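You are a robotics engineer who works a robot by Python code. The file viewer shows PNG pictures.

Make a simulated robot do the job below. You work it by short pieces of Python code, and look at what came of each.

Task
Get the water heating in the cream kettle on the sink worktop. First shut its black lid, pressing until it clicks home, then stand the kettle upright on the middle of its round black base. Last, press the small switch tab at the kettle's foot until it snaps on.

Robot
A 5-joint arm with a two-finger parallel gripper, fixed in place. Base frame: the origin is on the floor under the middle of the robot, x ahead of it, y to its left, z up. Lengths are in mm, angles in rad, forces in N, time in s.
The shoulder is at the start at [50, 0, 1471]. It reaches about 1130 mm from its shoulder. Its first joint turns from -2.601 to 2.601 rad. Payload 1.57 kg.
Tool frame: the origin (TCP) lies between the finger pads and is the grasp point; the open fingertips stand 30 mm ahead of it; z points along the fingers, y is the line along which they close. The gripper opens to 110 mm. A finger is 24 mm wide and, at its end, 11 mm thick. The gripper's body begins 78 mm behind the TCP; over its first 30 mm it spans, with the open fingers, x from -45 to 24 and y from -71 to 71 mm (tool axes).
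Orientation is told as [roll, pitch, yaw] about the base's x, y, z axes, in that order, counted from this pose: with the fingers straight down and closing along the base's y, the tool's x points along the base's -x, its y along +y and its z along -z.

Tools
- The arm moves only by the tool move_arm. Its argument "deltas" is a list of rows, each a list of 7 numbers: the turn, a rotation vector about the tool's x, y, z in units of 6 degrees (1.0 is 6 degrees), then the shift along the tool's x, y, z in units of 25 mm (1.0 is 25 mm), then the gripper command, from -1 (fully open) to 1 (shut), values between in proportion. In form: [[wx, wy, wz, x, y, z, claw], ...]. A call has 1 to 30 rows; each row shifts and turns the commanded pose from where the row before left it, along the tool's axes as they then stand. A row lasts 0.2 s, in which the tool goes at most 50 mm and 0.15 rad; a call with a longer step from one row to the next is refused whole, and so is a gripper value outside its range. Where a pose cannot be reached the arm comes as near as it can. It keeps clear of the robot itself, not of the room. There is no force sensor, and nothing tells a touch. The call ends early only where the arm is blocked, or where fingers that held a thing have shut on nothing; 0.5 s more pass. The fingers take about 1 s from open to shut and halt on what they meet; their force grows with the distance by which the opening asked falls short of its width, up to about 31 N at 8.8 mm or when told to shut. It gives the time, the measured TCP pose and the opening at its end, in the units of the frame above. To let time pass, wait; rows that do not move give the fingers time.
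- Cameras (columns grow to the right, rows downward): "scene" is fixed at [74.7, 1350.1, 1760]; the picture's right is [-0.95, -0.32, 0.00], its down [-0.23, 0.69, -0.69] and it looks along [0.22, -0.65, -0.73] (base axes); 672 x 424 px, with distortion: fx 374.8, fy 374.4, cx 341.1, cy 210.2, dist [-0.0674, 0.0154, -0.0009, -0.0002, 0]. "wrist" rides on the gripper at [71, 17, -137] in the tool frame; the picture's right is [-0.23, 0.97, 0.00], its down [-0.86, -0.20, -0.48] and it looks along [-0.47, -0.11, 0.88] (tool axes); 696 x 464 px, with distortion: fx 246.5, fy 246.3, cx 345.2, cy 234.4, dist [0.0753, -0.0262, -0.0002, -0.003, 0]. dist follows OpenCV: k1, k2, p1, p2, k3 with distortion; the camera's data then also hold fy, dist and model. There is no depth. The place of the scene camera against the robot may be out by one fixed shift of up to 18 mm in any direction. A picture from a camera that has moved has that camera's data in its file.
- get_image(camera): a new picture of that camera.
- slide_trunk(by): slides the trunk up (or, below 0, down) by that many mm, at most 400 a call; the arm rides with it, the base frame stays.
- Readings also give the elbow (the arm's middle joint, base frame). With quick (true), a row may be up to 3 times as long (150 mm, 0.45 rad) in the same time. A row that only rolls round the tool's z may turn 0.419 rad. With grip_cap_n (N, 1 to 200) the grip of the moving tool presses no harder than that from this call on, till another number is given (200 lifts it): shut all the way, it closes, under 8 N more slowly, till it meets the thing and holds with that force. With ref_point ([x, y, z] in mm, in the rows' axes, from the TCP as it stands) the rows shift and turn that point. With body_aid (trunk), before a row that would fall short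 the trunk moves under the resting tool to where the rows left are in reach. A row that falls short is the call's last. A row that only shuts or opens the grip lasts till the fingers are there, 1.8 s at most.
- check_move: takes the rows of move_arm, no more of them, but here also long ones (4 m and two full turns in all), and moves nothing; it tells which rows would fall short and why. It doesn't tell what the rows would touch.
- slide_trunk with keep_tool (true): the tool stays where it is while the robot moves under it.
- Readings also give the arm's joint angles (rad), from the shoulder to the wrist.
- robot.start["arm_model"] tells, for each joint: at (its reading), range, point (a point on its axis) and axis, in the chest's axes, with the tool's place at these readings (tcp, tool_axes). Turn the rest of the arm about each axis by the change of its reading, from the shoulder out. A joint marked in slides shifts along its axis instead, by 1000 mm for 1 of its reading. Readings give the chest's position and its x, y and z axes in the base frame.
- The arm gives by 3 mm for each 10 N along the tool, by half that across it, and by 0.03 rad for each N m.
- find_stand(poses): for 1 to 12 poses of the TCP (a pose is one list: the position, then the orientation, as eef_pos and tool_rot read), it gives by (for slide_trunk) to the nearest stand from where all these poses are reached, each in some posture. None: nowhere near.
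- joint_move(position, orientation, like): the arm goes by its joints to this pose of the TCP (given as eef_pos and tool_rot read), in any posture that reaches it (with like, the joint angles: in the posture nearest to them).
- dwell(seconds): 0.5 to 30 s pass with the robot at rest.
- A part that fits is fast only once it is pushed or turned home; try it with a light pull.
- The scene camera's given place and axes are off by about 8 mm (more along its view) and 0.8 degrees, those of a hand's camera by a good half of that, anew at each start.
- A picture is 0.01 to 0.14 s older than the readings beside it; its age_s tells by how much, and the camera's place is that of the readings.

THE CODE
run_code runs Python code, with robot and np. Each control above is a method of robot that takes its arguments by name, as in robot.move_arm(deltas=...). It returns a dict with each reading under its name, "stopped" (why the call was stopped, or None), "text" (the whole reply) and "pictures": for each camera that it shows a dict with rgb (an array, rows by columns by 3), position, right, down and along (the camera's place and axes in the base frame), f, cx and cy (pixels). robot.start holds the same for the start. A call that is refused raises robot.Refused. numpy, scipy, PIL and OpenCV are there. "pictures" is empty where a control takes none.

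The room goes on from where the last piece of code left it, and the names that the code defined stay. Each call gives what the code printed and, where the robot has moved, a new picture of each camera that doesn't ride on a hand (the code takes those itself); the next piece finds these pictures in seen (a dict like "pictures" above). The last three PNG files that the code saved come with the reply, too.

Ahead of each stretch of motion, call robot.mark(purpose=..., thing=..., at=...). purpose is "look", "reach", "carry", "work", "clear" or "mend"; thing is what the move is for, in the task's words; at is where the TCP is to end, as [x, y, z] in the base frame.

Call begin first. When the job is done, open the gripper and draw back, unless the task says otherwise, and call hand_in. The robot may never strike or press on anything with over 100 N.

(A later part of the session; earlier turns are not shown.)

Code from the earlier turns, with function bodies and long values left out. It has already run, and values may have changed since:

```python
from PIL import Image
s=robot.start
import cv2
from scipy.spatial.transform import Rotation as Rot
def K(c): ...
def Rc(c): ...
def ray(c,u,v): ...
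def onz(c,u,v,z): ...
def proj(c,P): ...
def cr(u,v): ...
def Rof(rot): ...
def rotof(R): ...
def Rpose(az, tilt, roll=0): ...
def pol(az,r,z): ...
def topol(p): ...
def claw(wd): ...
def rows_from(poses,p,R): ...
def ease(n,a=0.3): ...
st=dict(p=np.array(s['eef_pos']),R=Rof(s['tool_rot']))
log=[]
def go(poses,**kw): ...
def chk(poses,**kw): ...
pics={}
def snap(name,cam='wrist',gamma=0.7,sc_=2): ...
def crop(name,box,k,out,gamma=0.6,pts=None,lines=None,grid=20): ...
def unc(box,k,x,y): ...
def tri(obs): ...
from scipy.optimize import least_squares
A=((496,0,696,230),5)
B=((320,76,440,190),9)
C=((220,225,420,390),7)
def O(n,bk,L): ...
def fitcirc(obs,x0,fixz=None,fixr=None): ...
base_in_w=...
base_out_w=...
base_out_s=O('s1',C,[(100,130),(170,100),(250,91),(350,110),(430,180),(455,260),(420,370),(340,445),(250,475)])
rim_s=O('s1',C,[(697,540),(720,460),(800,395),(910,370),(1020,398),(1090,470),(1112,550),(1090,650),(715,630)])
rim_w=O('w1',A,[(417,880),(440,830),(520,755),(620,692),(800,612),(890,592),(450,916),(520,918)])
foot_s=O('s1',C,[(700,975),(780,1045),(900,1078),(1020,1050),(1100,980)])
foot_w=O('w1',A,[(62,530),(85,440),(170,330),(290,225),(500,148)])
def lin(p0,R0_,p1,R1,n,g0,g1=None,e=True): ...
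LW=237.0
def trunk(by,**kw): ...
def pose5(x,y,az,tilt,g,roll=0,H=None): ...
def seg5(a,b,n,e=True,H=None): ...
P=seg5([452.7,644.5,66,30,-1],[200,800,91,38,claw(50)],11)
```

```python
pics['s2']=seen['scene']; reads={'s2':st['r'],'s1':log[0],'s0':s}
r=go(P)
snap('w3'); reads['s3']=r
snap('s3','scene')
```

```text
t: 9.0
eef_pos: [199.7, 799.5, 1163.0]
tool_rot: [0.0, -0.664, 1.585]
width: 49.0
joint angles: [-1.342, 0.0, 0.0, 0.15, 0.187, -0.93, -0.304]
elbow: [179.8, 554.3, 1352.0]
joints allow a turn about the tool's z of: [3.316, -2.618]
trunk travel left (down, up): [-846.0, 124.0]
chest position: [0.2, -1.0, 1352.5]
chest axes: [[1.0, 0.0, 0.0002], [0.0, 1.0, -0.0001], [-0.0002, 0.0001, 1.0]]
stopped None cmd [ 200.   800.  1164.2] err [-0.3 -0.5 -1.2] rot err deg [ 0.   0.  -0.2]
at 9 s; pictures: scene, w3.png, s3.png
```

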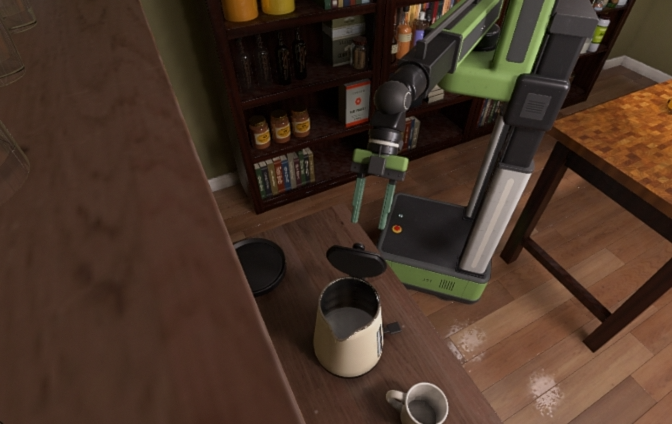

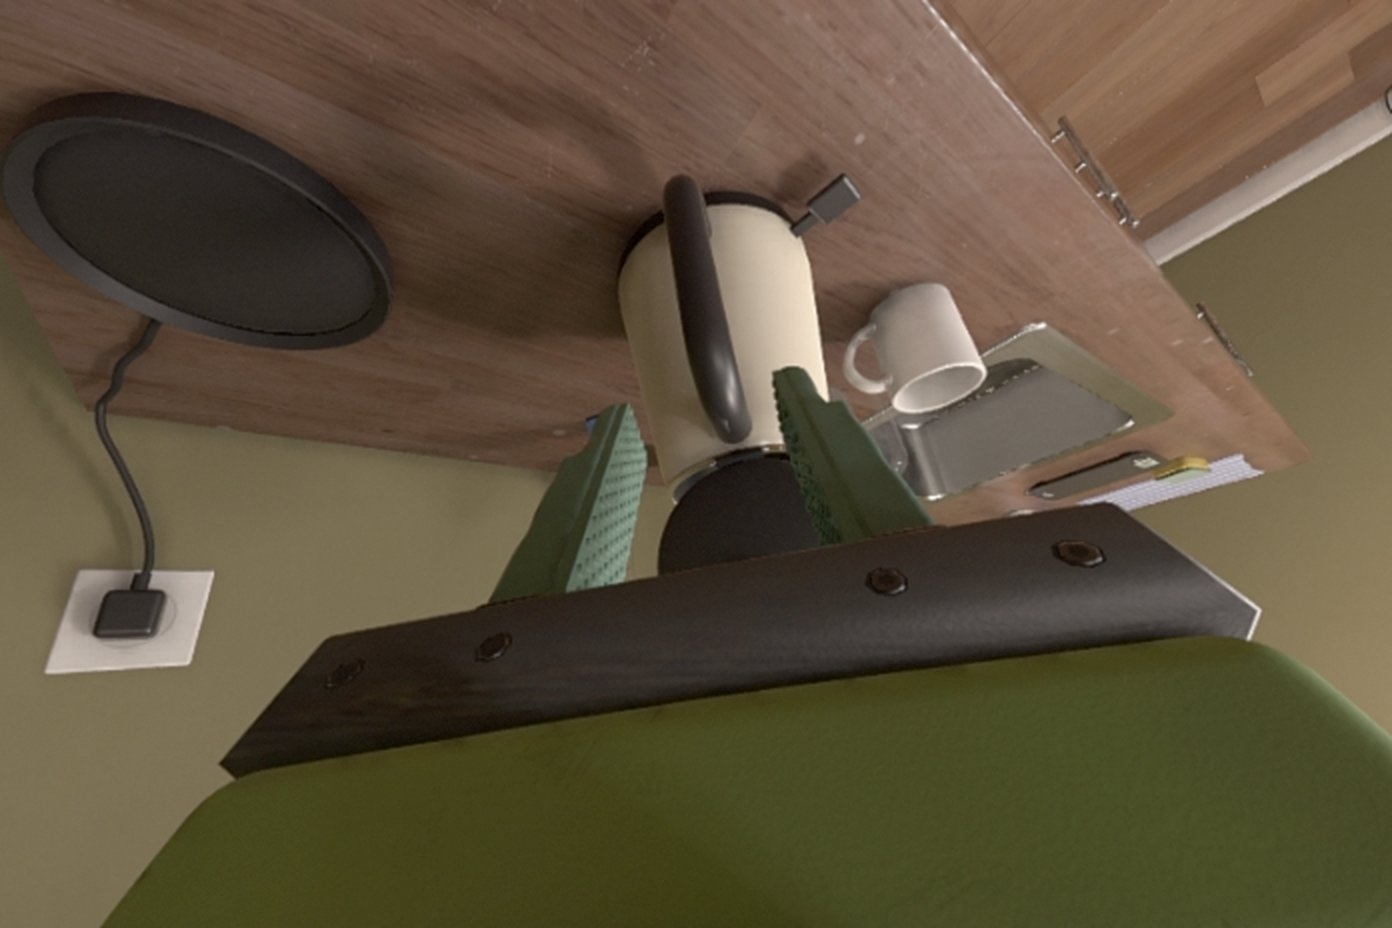

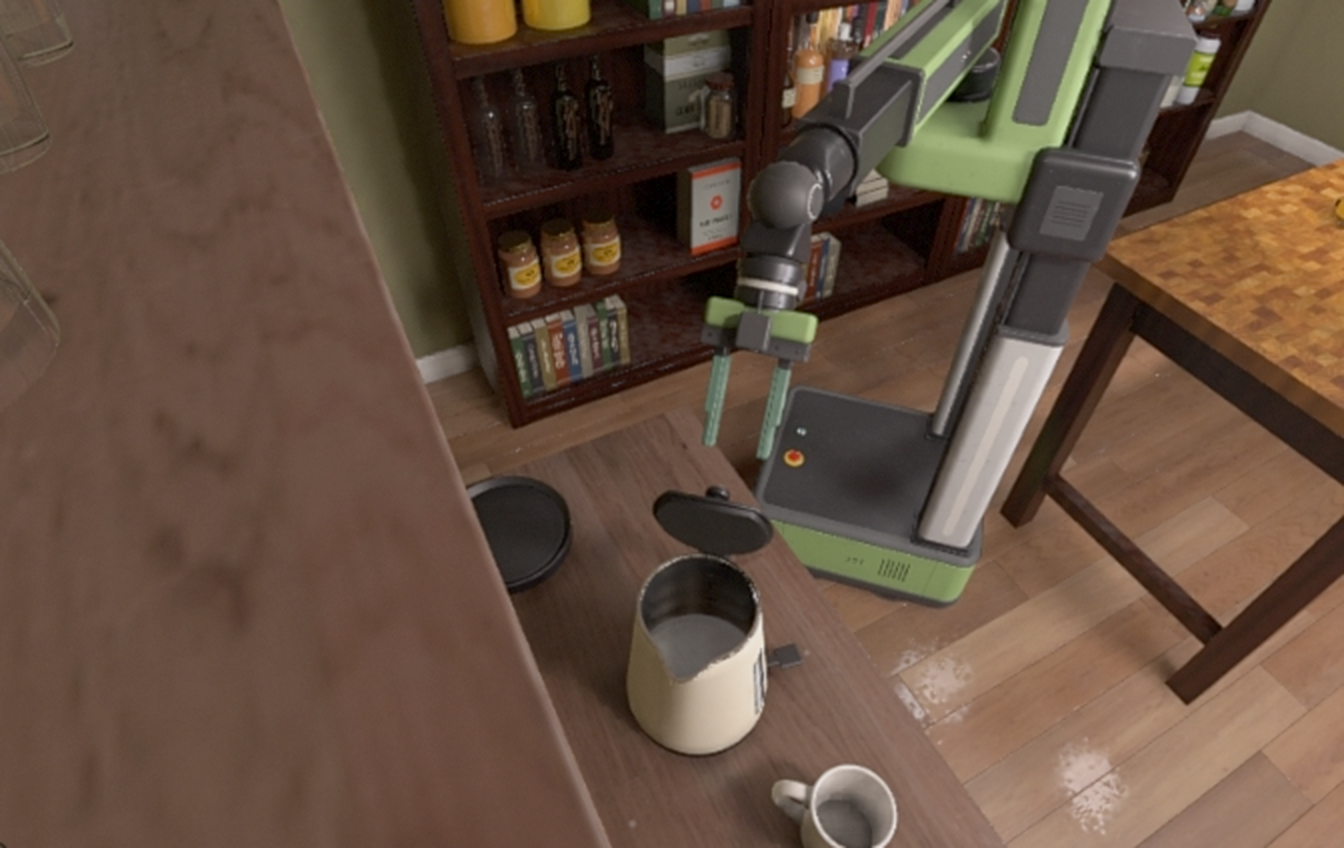

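```python
D=((290,70,450,290),5);E=((0,36,210,186),6);F=((330,124,450,226),9)
crop('w3',*D,'a.png');crop('w3',*E,'b.png',gamma=0.5);crop('w2',*F,'c.png',gamma=0.5)
```

```text
at 9 s; pictures: a.png, b.png, c.png
```

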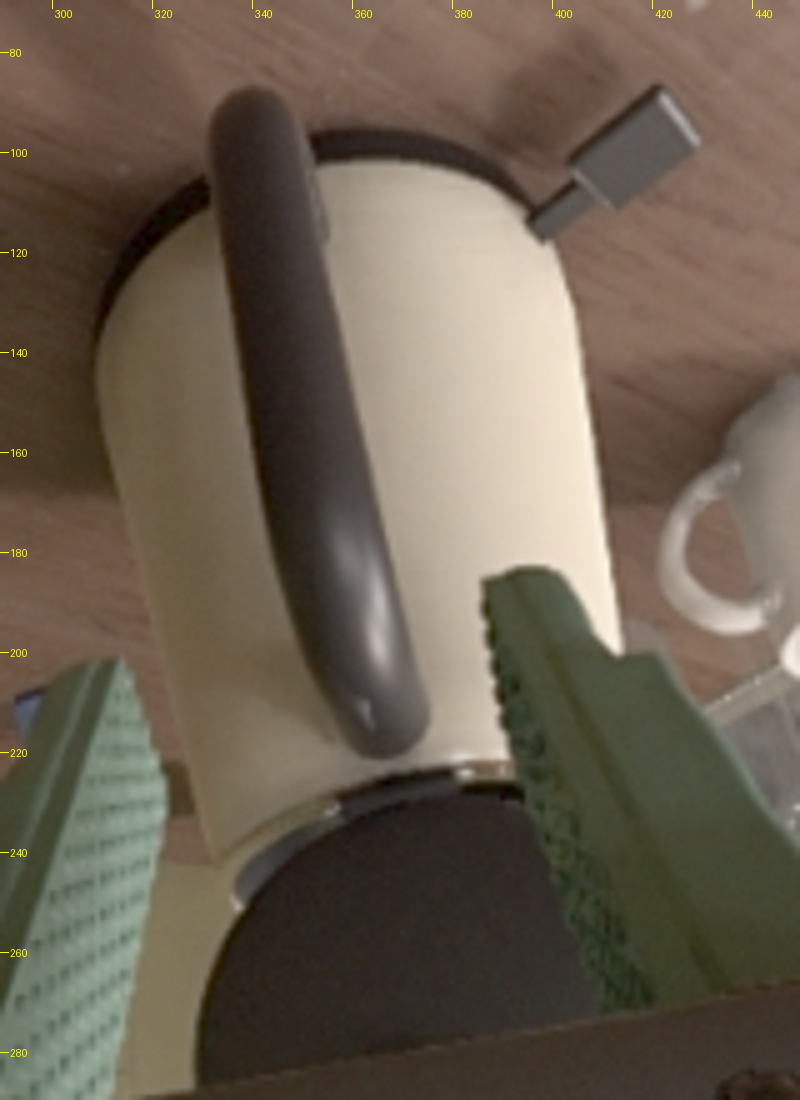

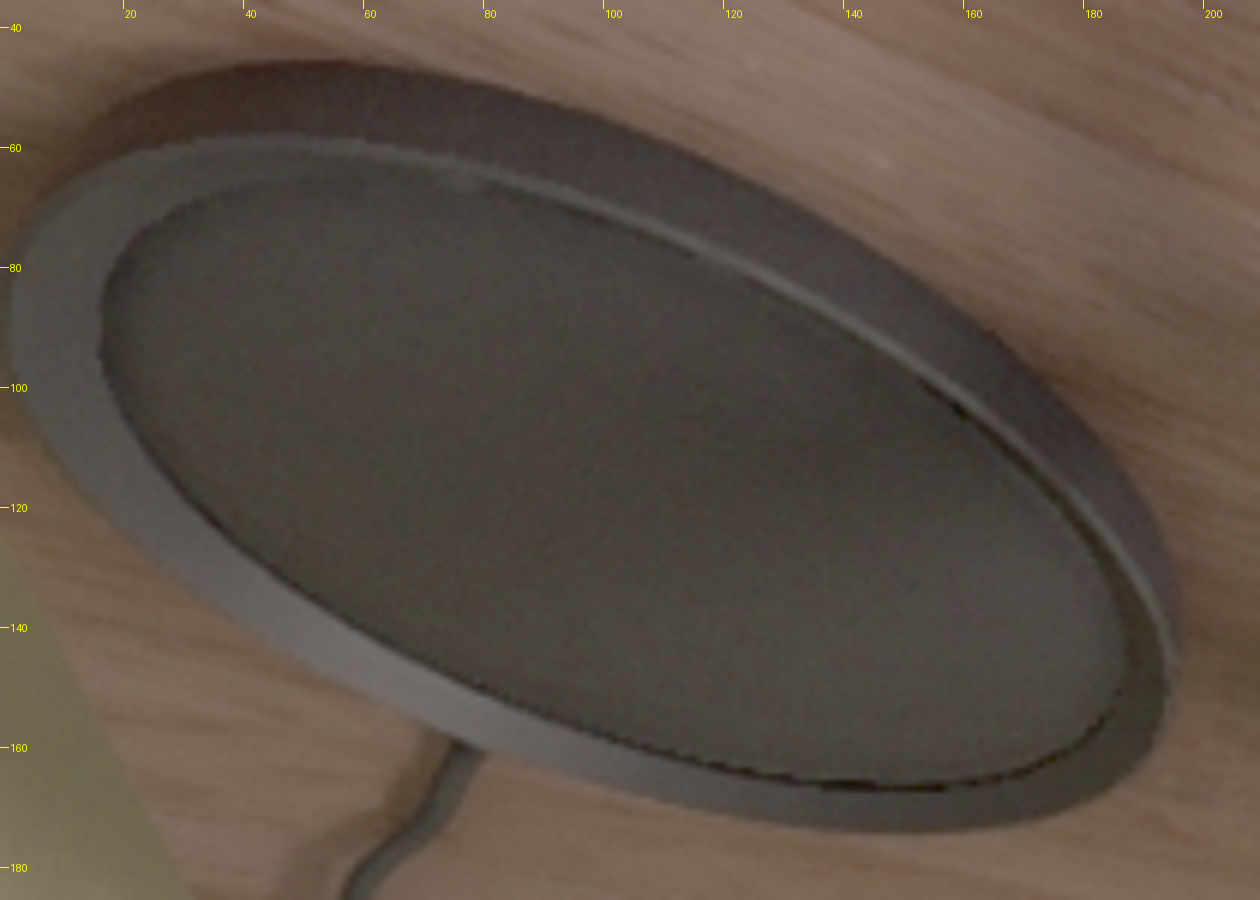

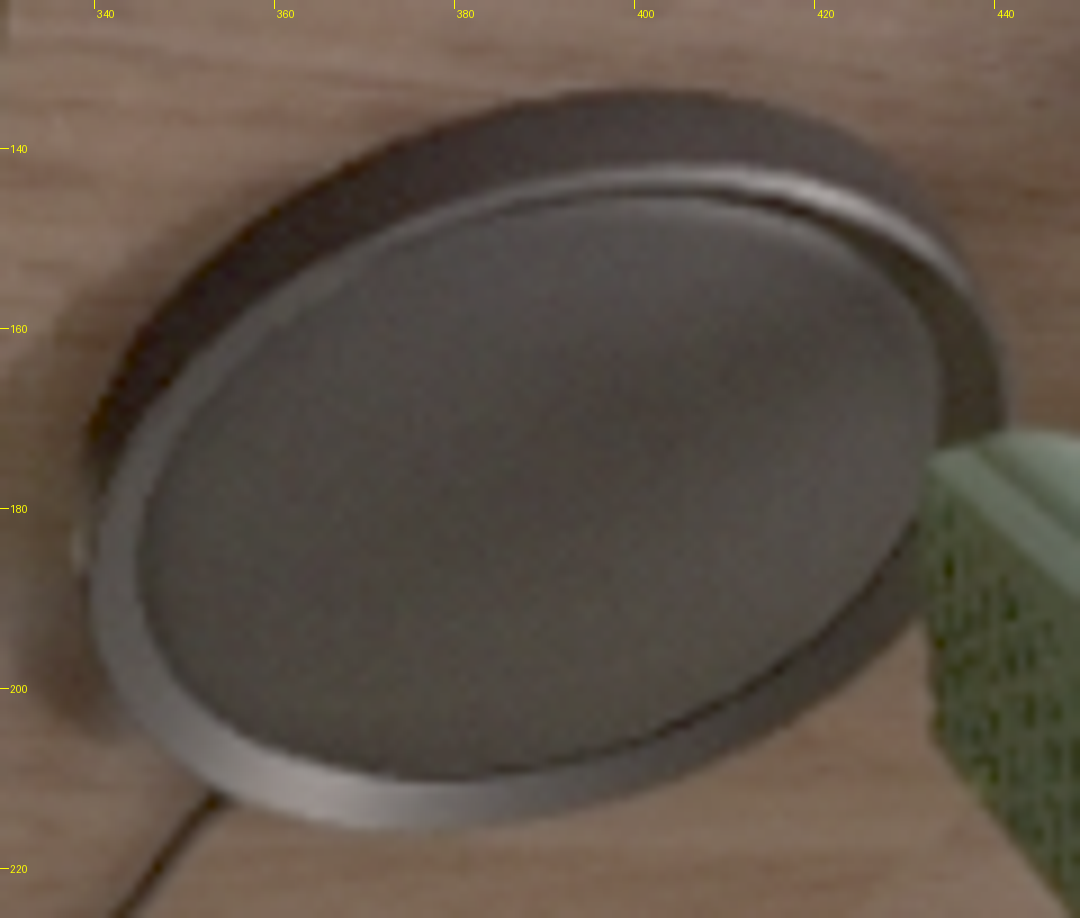

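```python
def tips(r):
    R=Rof(r['tool_rot']);p=np.array(r['eef_pos']);h=r['width']/2+5.5
    return np.array([p+R@[0,-h,30],p+R@[0,h,30]])
ims=[];TB={}
for n in ('s0','s1','s2','s3'):
    T=tips(reads[n]);u,v=proj(pics[n],T).mean(0).astype(int)
    TB[n]=((u-35,v-35,u+35,v+25),9)
    crop(n,*TB[n],'t.png',pts=T,gamma=0.7);ims.append(np.array(Image.open('t.png')))
Image.fromarray(np.vstack([np.hstack(ims[:2]),np.hstack(ims[2:])])).save('t.png')
def ortho(n,z,x0=-50,x1=750,y0=550,y1=1250,res=1.0):
    X,Y=np.meshgrid(np.arange(x0,x1,res),np.arange(y1,y0,-res));Pp=np.c_[X.ravel(),Y.ravel(),np.full(X.size,z)]
    c=pics[n];q=(Pp-c['position'])@Rc(c).T
    uv=proj(c,Pp);bad=(q[:,2]<1)|(np.hypot(q[:,0],q[:,1])/q[:,2]>1.75);uv[bad]=-10
    uv=uv.reshape(*X.shape,2).astype(np.float32)
    return cv2.remap(c['rgb'],uv[...,0],uv[...,1],cv2.INTER_CUBIC)
oo=[(255*(ortho(n,912)/255.)**0.6).astype(np.uint8) for n in('w1','w2','w3','s1')]
Image.fromarray(np.vstack([np.hstack(oo[:2]),np.hstack(oo[2:])])).save('o.png')
```

```text
at 9 s; pictures: t.png, o.png
```

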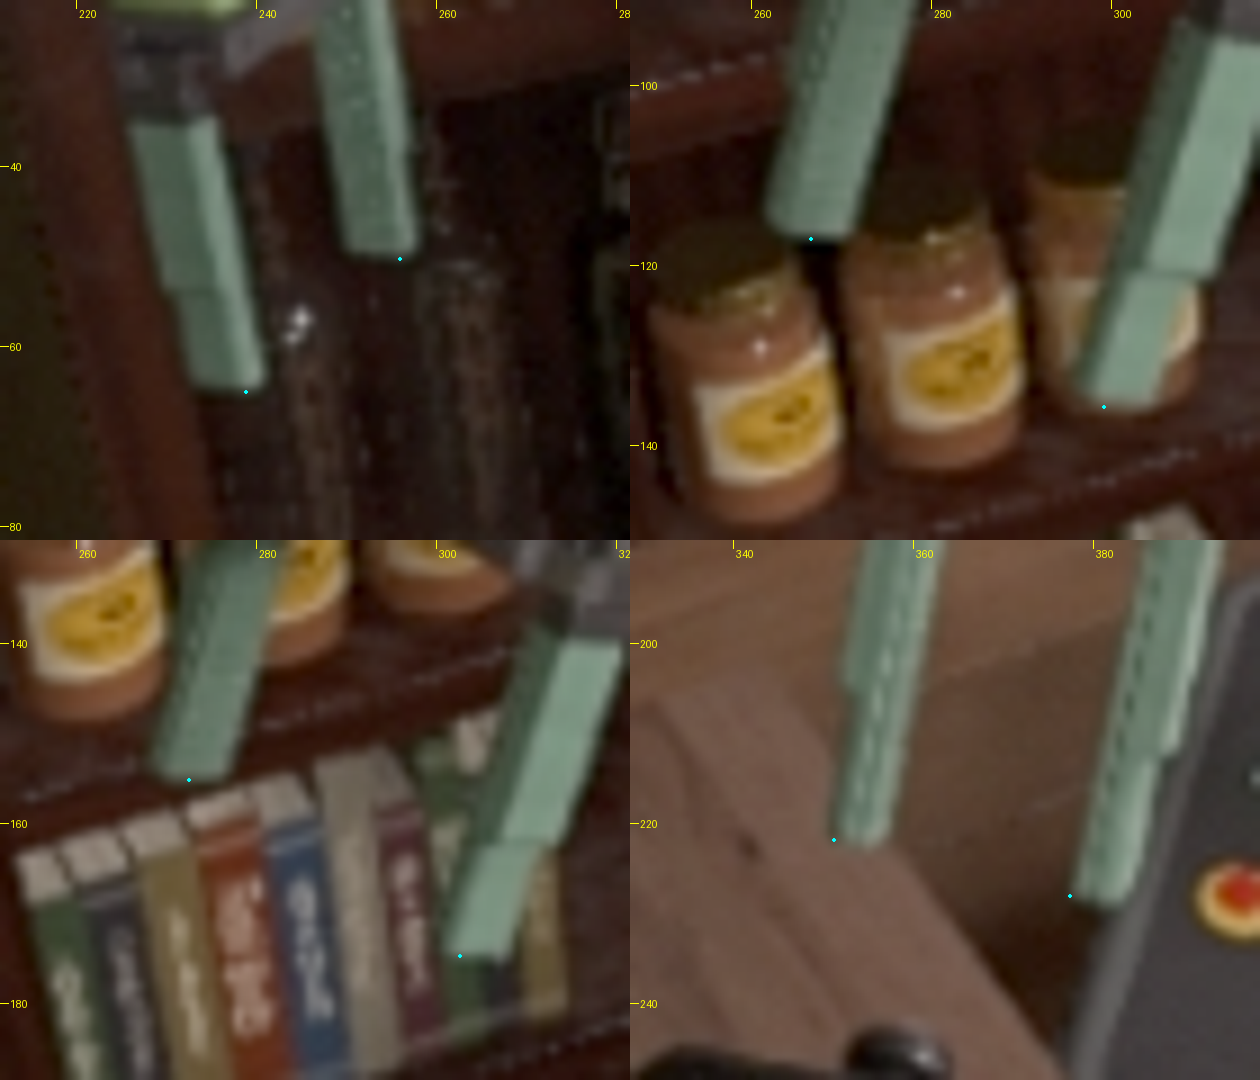

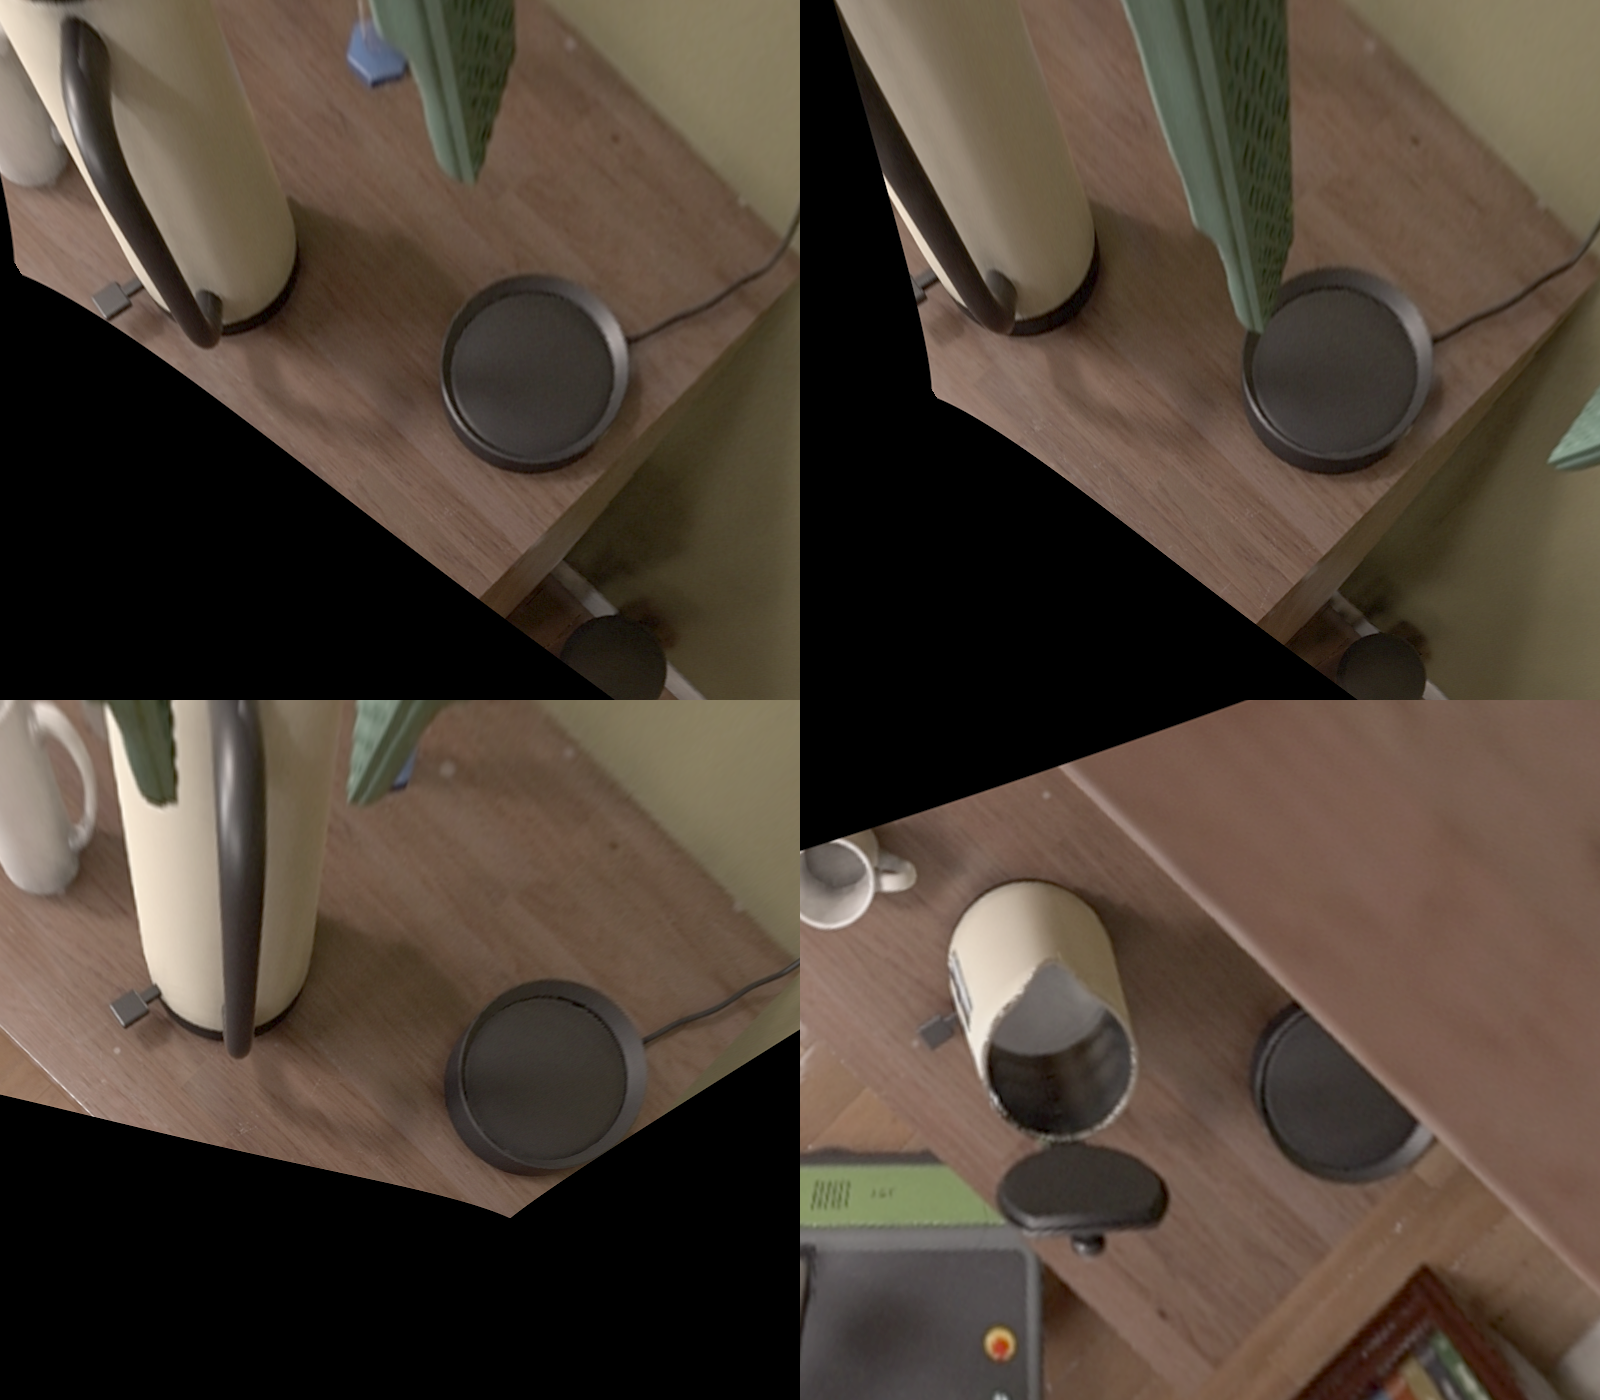

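```python
raw={k:dict(v) for k,v in pics.items()}
def hp(im):
    g=np.log(im.astype(np.float32).sum(2)+20); return cv2.GaussianBlur(g,(0,0),1.0)-cv2.GaussianBlur(g,(0,0),6)
def woodmask(im):
    f=cv2.GaussianBlur(im.astype(np.float32),(0,0),1.5)+1
    return ((f[...,0]/f[...,1]>1.2)&(f[...,0]>35)).astype(np.uint8)
def matchplane(na,nb,z=912,h=24,sr=14,step=30,thr=0.6):
    Ia,Ib=ortho(na,z),ortho(nb,z);a,b=hp(Ia),hp(Ib);ma,mb=woodmask(Ia),woodmask(Ib);out=[]
    for y in range(50,650,step):
        for x in range(50,750,step):
            X,Y=x-50,1250-y
            if Y-X<240 or X+Y<920 or X+Y>1720: continue
            m=h+8
            if ma[y-m:y+m,x-m:x+m].mean()<0.99 or mb[y-m:y+m,x-m:x+m].mean()<0.99: continue
            rr=cv2.matchTemplate(b[y-h-sr:y+h+sr+1,x-h-sr:x+h+sr+1],a[y-h:y+h+1,x-h:x+h+1],cv2.TM_CCOEFF_NORMED)
            j,i=np.unravel_index(rr.argmax(),rr.shape)
            if rr.max()<thr or min(i,j)<1 or max(i,j)>2*sr-1: continue
            g=np.array([rr[j,i+1]-rr[j,i-1],rr[j+1,i]-rr[j-1,i]])/2
            hxy=(rr[j+1,i+1]+rr[j-1,i-1]-rr[j+1,i-1]-rr[j-1,i+1])/4
            Hs=np.array([[rr[j,i+1]+rr[j,i-1]-2*rr[j,i],hxy],[hxy,rr[j+1,i]+rr[j-1,i]-2*rr[j,i]]])
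            dd=-np.linalg.solve(Hs,g)
            if np.abs(dd).max()>1.5: continue
            dx,dy=i-sr+dd[0],j-sr+dd[1]
            out.append([(na,*proj(pics[na],[X,Y,z])[0]),(nb,*proj(pics[nb],[X+dx,Y-dy,z])[0])])
    return out
plane=[]
for a,b in(('w1','w2'),('w2','w3'),('w1','w3'),('w3','s1'),('w1','s1')):
    m=matchplane(a,b);print(a,b,len(m));plane+=m
plane.append([('w3',860/2-.25,138/2-.25)]+O('s1',C,[(1283,710)]))
pts={'sw0':O('s1',C,[(1242,678)])+O('w1',A,[(745,8)])+O('w3',D,[(662,90)]),
 'sw1':O('s1',C,[(1268,738)])+O('w1',A,[(782,42)])+O('w3',D,[(701,143)]),
 'sw2':O('s1',C,[(1200,758)])+O('w1',A,[(682,137)])+O('w3',D,[(614,210)]),
 'sw3':O('s1',C,[(1175,697)])+O('w1',A,[(645,110)])+O('w3',D,[(572,168)]),
 'knob':O('s1',C,[(972,155)])+O('w1',A,[(955,845)]),'lidc':O('s1',C,[(803,146)])+O('w1',A,[(785,1078)]),
 'hinge0':O('w1',A,[(635,680)])+O('w3',D,[(340,805)]),'hinge1':O('w1',A,[(795,610)])+O('w3',D,[(455,775)]),
 'corner':[('w1',313.5,215.5),('w2',315.5,251.5),('w3',42.5,204.5)],
 'sock0':[('w1',326.3,261.3),('w3',39.3,284.3)],'sock1':[('w1',356.3,260.8),('w3',107,285.3)]}
circ={'b_out':base_out_w+base_out_s+O('w3',E,[(10,300),(60,190),(250,135),(500,170),(800,290),(1050,490),(1172,670),(1090,790),(900,833),(650,805),(300,660),(80,480)])+O('w2',F,[(680,166),(850,190),(970,290),(1008,400),(850,685),(650,785),(400,829),(200,790),(92,600),(150,410),(400,222)]),
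 'b_in':[base_in_w[i] for i in(2,3,4,5,6,7,8,9,10)]+O('w3',E,[(102,330),(150,220),(200,505),(400,655),(650,750),(900,786),(1060,750),(1127,660)])+O('w2',F,[(938,390),(850,610),(680,722),(450,778),(250,742),(140,570)]),
 'b_bot':O('w3',E,[(150,95),(330,60),(600,115),(850,230),(1050,390)])+O('w2',F,[(150,325),(350,165),(640,90),(830,135)])+O('w1',B,[(200,320),(380,170),(590,118),(760,160)]),
 'rim':rim_s+rim_w+O('w3',D,[(228,885),(280,835),(490,768)]),
 'foot':foot_s+foot_w+O('w3',D,[(105,290),(150,222),(200,180),(330,130),(400,128),(470,152),(520,195)])}
tipobs={'s0':[(380,250),(228,383)],'s1':[(810-630,230),(1117-630,395)],'s2':[(190,772-540),(475,948-540)],'s3':[(860-630,840-540),(1102-630,898-540)]}
def corr(c,x,xx=None):
    c=dict(c);R=Rc(c);c['position']=c['position']+R.T@x[3:6];R=Rot.from_rotvec(np.radians(x[:3])).as_matrix()@R
    if xx is not None: c['position']=c['position']+xx[3:];R=R@Rot.from_rotvec(np.radians(xx[:3])).as_matrix()
    c['right'],c['down'],c['along']=R;return c
_nc={}
def nray(n,u,v):
    k=(n[0],u,v)
    if k not in _nc: _nc[k]=Rc(raw[n])@ray(raw[n],u,v)
    return _nc[k]
def bundle(WN):
    cn=list(circ)
    c0={'b_out':[483,867,932,90],'b_in':[483,867,925,80],'b_bot':[483,867,912,90],'rim':[176,992,1107,58],'foot':[174,992,912,78]}
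    x0=np.r_[np.zeros(12),912,np.concatenate([c0[k] for k in cn]),np.zeros(6*len(WN))]
    def cams(x):
        o={};b=13+4*len(cn)
        for i,n in enumerate(WN): o[n]=corr(raw[n],x[:6],x[b+6*i:b+6*i+6])
        o['s1']=corr(raw['s1'],x[6:12]);return o
    def f(x,ret=False):
        cs=cams(x);RR={n:Rc(c).T for n,c in cs.items()};res=[];out={}
        def rz(n,u,v,z):
            d=RR[n]@nray(n,u,v);o=cs[n]['position'];t=(z-o[2])/d[2];return o+t*d,t/cs[n]['f']
        for a,b in plane:
            (p,s1),(q,s2)=rz(*a,x[12]),rz(*b,x[12]);e=(p-q)[:2]/np.hypot(s1,s2)
            res+=[(e[0]+e[1])*.707/0.5,(e[0]-e[1])*.707/1.0]
        for k,obs in pts.items():
            Am=np.zeros((3,3));bm=np.zeros(3);L=[]
            for n,u,v in obs:
                d=RR[n]@nray(n,u,v);M=np.eye(3)-np.outer(d,d);o=cs[n]['position'];Am+=M;bm+=M@o;L.append((M,o,cs[n]['f']))
            X=np.linalg.solve(Am,bm);out[k]=X
            for M,o,ff in L: res+=list(M@(X-o)/np.linalg.norm(X-o)*ff/0.6)
        cc={k:x[13+4*i:17+4*i] for i,k in enumerate(cn)}
        for k in cn:
            for ob in circ[k]:
                p,s1=rz(*ob,cc[k][2]);res.append((np.hypot(*(p[:2]-cc[k][:2]))-cc[k][3])/s1/0.6)
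        res+=list((cc['rim'][:2]-cc['foot'][:2])/0.5)+list((cc['b_out'][:2]-cc['b_in'][:2])/0.2)+list((cc['b_out'][:2]-cc['b_bot'][:2])/0.2)+[(cc['b_bot'][2]-x[12])/0.7,(cc['foot'][2]-x[12]-1)/1.5]
        for n,L in tipobs.items():
            res+=list(((proj(cs['s1'],tips(reads[n]))-np.array([unc(*TB[n],*p) for p in L]))/0.8).ravel())
        res+=list(x[:3]/0.4)+list(x[3:6]/3.5)+list(x[6:9]/0.7)+list(x[9:12]/10)
        res+=list((x[13+4*len(cn):].reshape(-1,6)/[.12,.12,.12,.7,.7,.7]).ravel())
        return (out,cc,cs) if ret else np.array(res)
    r=least_squares(f,x0,loss='soft_l1',x_scale='jac',max_nfev=40);return r,f(r.x,True)
rb,(PT,CC,cs)=bundle(['w1','w2','w3'])
np.set_printoptions(precision=2)
print(rb.x[:13],np.std(rb.fun),rb.x[33:]);XW,XS=rb.x[:6],rb.x[6:12]
np.set_printoptions(precision=1)
for k,v in {**PT,**CC}.items(): print(k,v)
```

```text
w1 w2 62
w2 w3 39
w1 w3 46
w3 s1 15
w1 s1 10
[  0.3    0.64   0.13  -1.3    7.47   5.    -0.01  -0.49  -0.5  -12.78   0.76  12.54 914.76] 0.6015125996928709 [ 0.03  0.08  0.   -0.17 -0.11 -0.15 -0.03 -0.06  0.02  0.59  0.26  0.15 -0.01  0.02  0.   -0.13 -0.1   0.03]
sw0 [ 89.3 915.  938.7]
sw1 [ 76.8 933.7 938.6]
sw2 [ 98.5 948.1 938.4]
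sw3 [111.2 929.8 939.4]
knob [ 192.5  920.4 1189.5]
lidc [ 229.4  950.9 1216.1]
hinge0 [ 205.   933.8 1113.1]
hinge1 [ 177.1  928.7 1114.8]
corner [771.9 988.5 915.2]
sock0 [ 754.2 1011.3 1063.7]
sock1 [ 697.1 1070.7 1064.1]
b_out [492.8 870.3 935.9  89.9]
b_in [492.8 870.3 929.   79.3]
b_bot [492.8 870.3 914.7  88.9]
rim [ 186.1  995.3 1109.3   57.5]
foot [186.1 995.3 915.9  77.5]
at 9 s; pictures: none, as the robot has not moved
```

```python
def applycal():
    for n in raw: pics[n]=corr(raw[n],XW if n[0]=='w' else XS)
applycal()
def toolpts(r,L): return np.array(r['eef_pos'])+np.array(L,float)@Rof(r['tool_rot']).T
for n,rr in(('w3',reads['s3']),('w2',reads['s2'])):
    h=rr['width']/2;T=toolpts(rr,[[x,y,30] for y in(-h,h) for x in(12,-12)])
    print(n,'raw',proj(raw[n],T).tolist(),'\ncal',proj(pics[n],T).tolist())
    crop(n,(255,160,455,260),7,'f'+n+'.png',pts=T)
KC=np.array([186.1,995.3,0]);hd=np.radians(95.0);fw=np.array([np.cos(hd),np.sin(hd),0]);lf=np.array([-fw[1],fw[0],0])
def onplane(n,u,v,off=0):
    c=pics[n];d=ray(c,u,v);o=c['position'];X=o+d*((KC-o)@lf+off)/(d@lf);return np.array([(X-KC)@fw,X[2]])
print('outer',[onplane(*o).round(0).tolist() for o in O('w1',A,[(303,290),(310,215),(350,150),(410,128),(480,160),(580,235),(680,315),(735,390),(750,470),(735,550),(710,610)])])
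print('inner',[onplane(*o).round(0).tolist() for o in O('w1',A,[(395,265),(470,330),(560,410),(600,480),(605,540),(592,620)])])
print('lid',[onz(pics['s1'],*unc(*C,*p),1216) for p in((803,146),(1105,212))], 'spout',onz(pics['s1'],*unc(*C,845,810),1110))
```

```text
w3 raw [[308.0214348370875, 202.56437578405968], [317.4476704044279, 231.33472100799304], [375.4066595288275, 187.5888252214319], [380.84405139262105, 218.10986956820278]] 
cal [[311.66053318800084, 189.55120740269885], [321.2510685289186, 219.88299053429031], [381.2834606701231, 173.64199994717052], [386.58858649920256, 206.03631664746882]]
w2 raw [[268.0996677931668, 214.36733617123755], [279.6142827679116, 241.7677005406842], [418.60784436609435, 181.6955045062758], [421.2318974094017, 212.89924551401887]] 
cal [[270.79321830727906, 201.9728311183227], [282.58496116387613, 230.73759093833812], [426.2880484789506, 167.31469810113495], [428.53232161421425, 200.55242967925437]]
outer [[-60.0, 927.0], [-94.0, 936.0], [-129.0, 962.0], [-150.0, 992.0], [-155.0, 1021.0], [-155.0, 1058.0], [-153.0, 1091.0], [-145.0, 1109.0], [-128.0, 1117.0], [-102.0, 1116.0], [-76.0, 1113.0]]
inner [[-102.0, 981.0], [-101.0, 1016.0], [-99.0, 1054.0], [-87.0, 1071.0], [-68.0, 1075.0], [-34.0, 1073.0]]
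lid [array([ 229.5,  950.9, 1216. ]), array([ 150.1,  947.6, 1216. ])] spout [ 178.8 1073.  1110. ]
at 9 s; pictures: fw3.png, fw2.png
```

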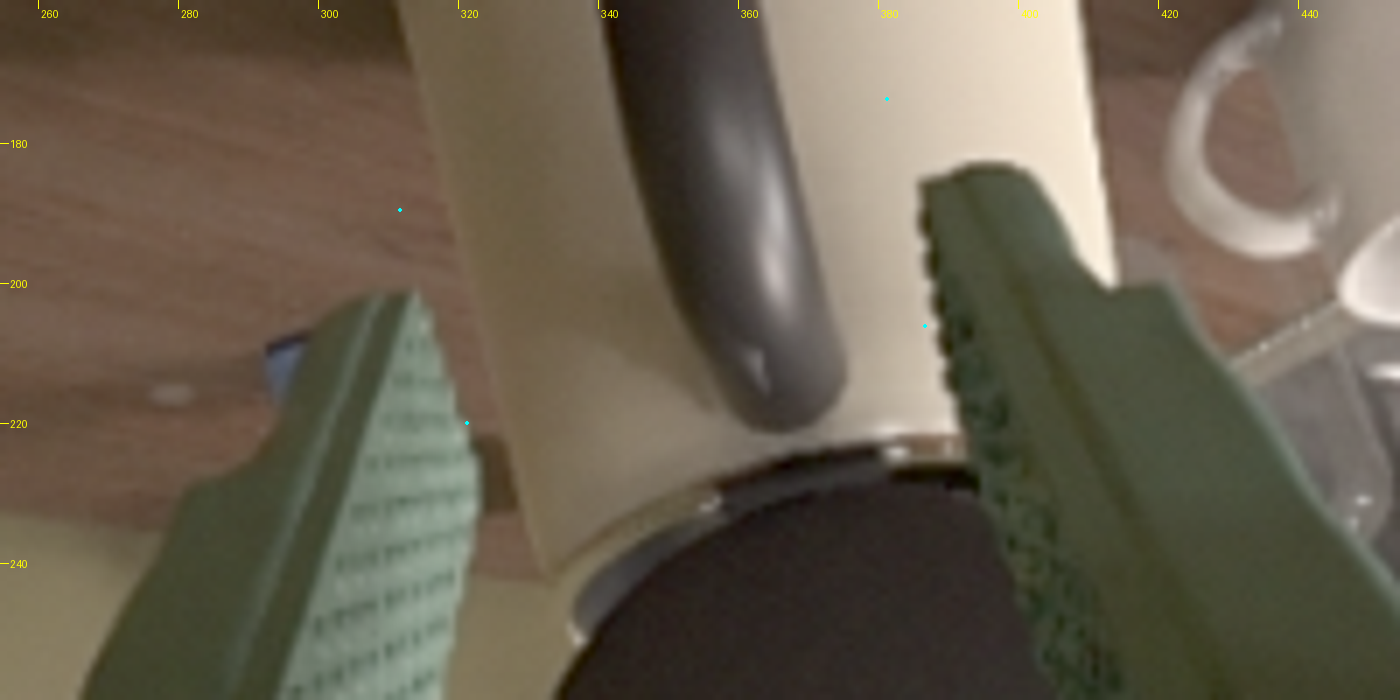

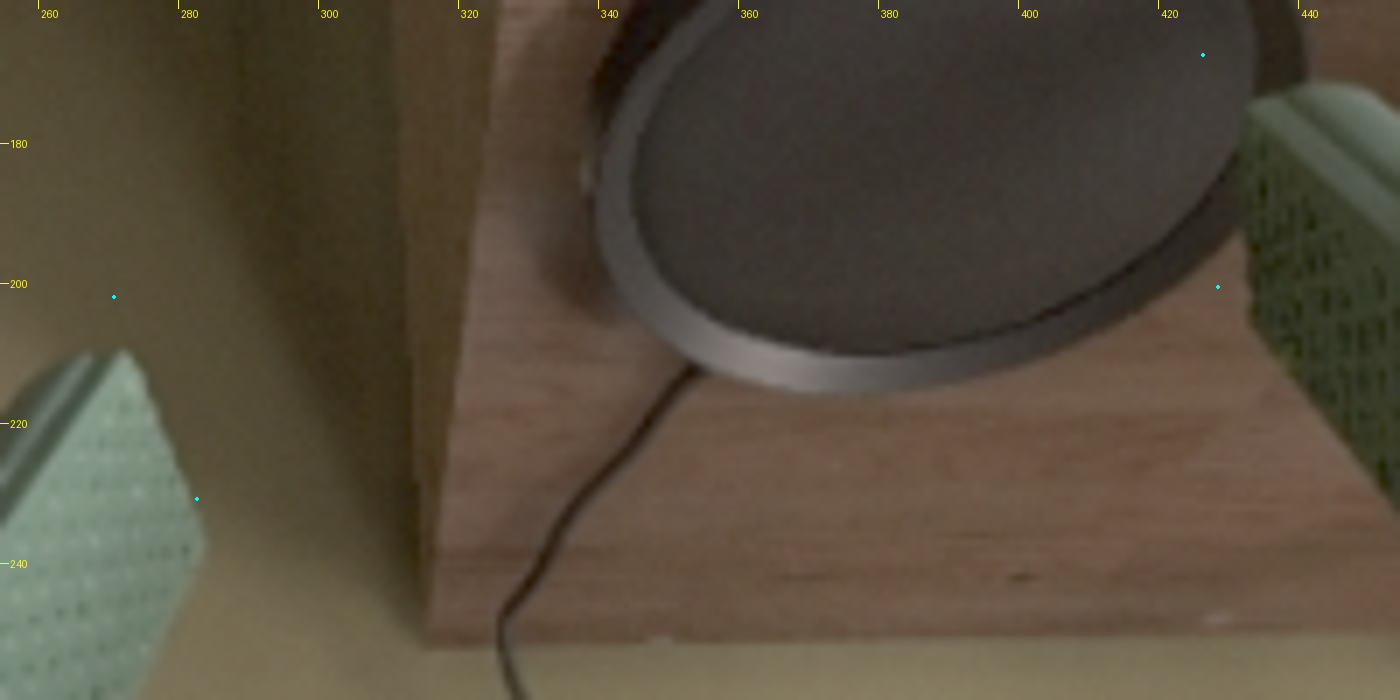

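```python
for n,rr in(('w0',s),('w1',reads['s1']),('w2',reads['s2']),('w3',reads['s3'])):
    R=Rof(rr['tool_rot']);print(n,R.T@(raw[n]['position']-rr['eef_pos']),(Rc(raw[n])@R).round(4).tolist())
R=Rof(reads['s3']['tool_rot'])
camT=dict(raw['w3']);camT['position']=R.T@(raw['w3']['position']-reads['s3']['eef_pos']);camT['right'],camT['down'],camT['along']=Rc(raw['w3'])@R
FP=np.array([[12,-55,30],[-12,-55,30],[12,55,30],[-12,55,30],[12,-24.5,30],[-12,-24.5,30],[12,24.5,30]])
FU=np.array([(272.5,209.5),(284,238),(432.5,174.5),(433.5,206),(313.8,201),(323.5,229),(385.5,185.7)])
print(proj(camT,FP)-FU); print(proj(corr(camT,XW),FP)-FU)
_ls=least_squares
def least_squares(f,x0,**kw):
    return _ls(lambda x:np.r_[f(x),((proj(corr(camT,x[:6]),FP)-FU)/1.5).ravel()],x0,**kw)
ls_f=least_squares
rb,(PT,CC,cs)=bundle(['w1','w2','w3']);least_squares=_ls
np.set_printoptions(precision=2)
print(rb.x[:13],np.std(rb.fun),rb.x[33:]);XW,XS=rb.x[:6],rb.x[6:12]
np.set_printoptions(precision=1)
print(proj(corr(camT,XW),FP)-FU)
for k,v in {**PT,**CC}.items(): print(k,v)
applycal()
```

```text
w0 [  71.9   17.5 -136.4] [[-0.228, 0.9737, 0.0011], [-0.8563, -0.2001, -0.4764], [-0.4637, -0.1095, 0.8792]]
w1 [  70.7   17.6 -137. ] [[-0.2252, 0.9743, -0.0005], [-0.8558, -0.198, -0.4778], [-0.4656, -0.1072, 0.8784]]
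w2 [  72.4   16.8 -137.6] [[-0.2234, 0.9747, -0.0007], [-0.8548, -0.1963, -0.4803], [-0.4683, -0.1067, 0.8771]]
w3 [  69.3   16.1 -136.8] [[-0.2269, 0.9739, -0.0009], [-0.8547, -0.1995, -0.4793], [-0.467, -0.108, 0.8777]]
[[ -4.9   1.8]
 [ -4.6   1.2]
 [-12.7   3. ]
 [-11.    3.4]
 [ -5.8   1.6]
 [ -6.1   2.3]
 [-10.1   1.9]]
[[ -2.3 -10.8]
 [ -1.7 -10. ]
 [ -4.9 -11.8]
 [ -3.6  -9.3]
 [ -2.1 -11.4]
 [ -2.2  -9.1]
 [ -4.2 -12.1]]
[  0.35   0.77   0.13  -3.11   0.17   4.86  -0.2   -0.49  -0.51 -12.52   4.55  16.78 908.91] 0.622324239198373 [ 0.    0.13  0.04  0.21 -0.09 -0.03 -0.05 -0.04  0.05  1.36  0.34  0.29 -0.01  0.03 -0.03 -0.22 -0.54  0.49]
[[ 1.  -0.6]
 [ 1.4 -0.5]
 [-1.7 -0.8]
 [-0.5  0.9]
 [ 1.1 -1.1]
 [ 0.7  0.5]
 [-1.1 -1.3]]
sw0 [ 90.4 911.3 932.6]
sw1 [ 77.8 930.1 932.5]
sw2 [ 99.5 944.5 932.2]
sw3 [112.3 926.1 933.3]
knob [ 193.2  916.7 1183.2]
lidc [ 230.1  947.2 1209.8]
hinge0 [ 205.8  929.9 1107. ]
hinge1 [ 177.9  924.9 1108.6]
corner [773.5 984.3 909.5]
sock0 [ 755.4 1007.  1058.2]
sock1 [ 698.2 1066.4 1058.5]
b_out [493.5 866.1 930.4  89.9]
b_in [493.5 866.1 923.4  79.2]
b_bot [493.5 866.1 908.9  88.7]
rim [ 187.   991.8 1103.    57.6]
foot [187.  991.7 909.9  77.6]
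at 9 s; pictures: none, as the robot has not moved
```

```python
def snap(name,cam='wrist',gamma=0.7,sc_=2,save=True):
    c=robot.get_image(camera=cam)['pictures'][cam]; raw[name]=c; pics[name]=corr(c,XW if cam=='wrist' else XS); reads[name]=st['r']
    if save:
        im=(255*(c['rgb']/255.)**gamma).astype(np.uint8)
        Image.fromarray(im).resize((im.shape[1]*sc_,im.shape[0]*sc_),Image.LANCZOS).save(name+'.png')
    return pics[name]
KC=np.array([187,992.,0]);hinge=np.array([192,928,1108.]);ez=np.array([0,0,1.])
hd=np.radians(94.5);fw=np.array([np.cos(hd),np.sin(hd),0]);lf=np.array([-fw[1],fw[0],0])
def tip2par(T,az,g):
    t=np.degrees(np.arccos((st['H']-1-T[2])/267));p=T-Rpose(az,t)[:,2]*30;return [p[0],p[1],az,t,g]
from scipy.interpolate import PchipInterpolator
def path5(W,n,a=0.3):
    W=np.array(W,float);pp=np.array([pose5(*x)[0] for x in W]);d=np.r_[0,np.cumsum(np.linalg.norm(np.diff(pp,axis=0),axis=1))]
    f=PchipInterpolator(d/d[-1],W);return [pose5(*f(min(t,1))) for t in ease(n,a)]
g=claw(50);W=[[200,800,91,38,g],tip2par(np.array([195,880,1176.]),94,g)]
for ph in (80,65,50,35,20,6):
    a=78+(80-ph)/74*9;n=6+12*abs(np.sin(np.radians(ph-(32+ph*0.26))));f_=np.radians(ph)
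    W.append(tip2par(hinge+a*(np.cos(f_)*fw+np.sin(f_)*ez)+n*(-np.sin(f_)*fw+np.cos(f_)*ez),94.5,g))
print(np.array(W));P=path5(W,22);WL=W[-1]
t=robot.check_move(deltas=rows_from(P,st['p'],st['R']))['text'];print(t)
if 'every row' in t:
    robot.mark(purpose='work',thing="kettle's black lid",at=[float(x) for x in P[-1][0]])
    go(P);snap('w4');snap('s4','scene',save=False);crop('s4',*C,'c.png',gamma=0.5)
```

```text
[[200.  800.   91.   38.    0.1]
 [196.6 857.3  94.   49.3   0.1]
 [193.7 906.6  94.5  52.3   0.1]
 [191.9 929.8  94.5  51.6   0.1]
 [190.1 952.3  94.5  49.1   0.1]
 [188.6 970.8  94.5  45.2   0.1]
 [187.5 985.3  94.5  40.2   0.1]
 [186.6 996.3  94.5  34.    0.1]]
every row is in reach
t: 14.0
eef_pos: [187.1, 998.2, 1154.9]
tool_rot: [0.003, -0.596, 1.645]
width: 49.0
joint angles: [-1.401, 0.0, 0.0, 0.356, 0.168, -0.995, -0.295]
elbow: [180.2, 765.4, 1352.3]
joints allow a turn about the tool's z of: [3.316, -2.618]
trunk travel left (down, up): [-846.0, 124.0]
chest position: [0.3, -1.0, 1352.5]
chest axes: [[1.0, 0.0, 0.0002], [0.0, 1.0, 0.0], [-0.0002, 0.0, 1.0]]
stopped None cmd [ 186.6  996.3 1154.5] err [0.5 1.9 0.4] rot err deg [ 0.2  0.2 -0.2]
at 14 s; pictures: scene, w4.png, c.png
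```

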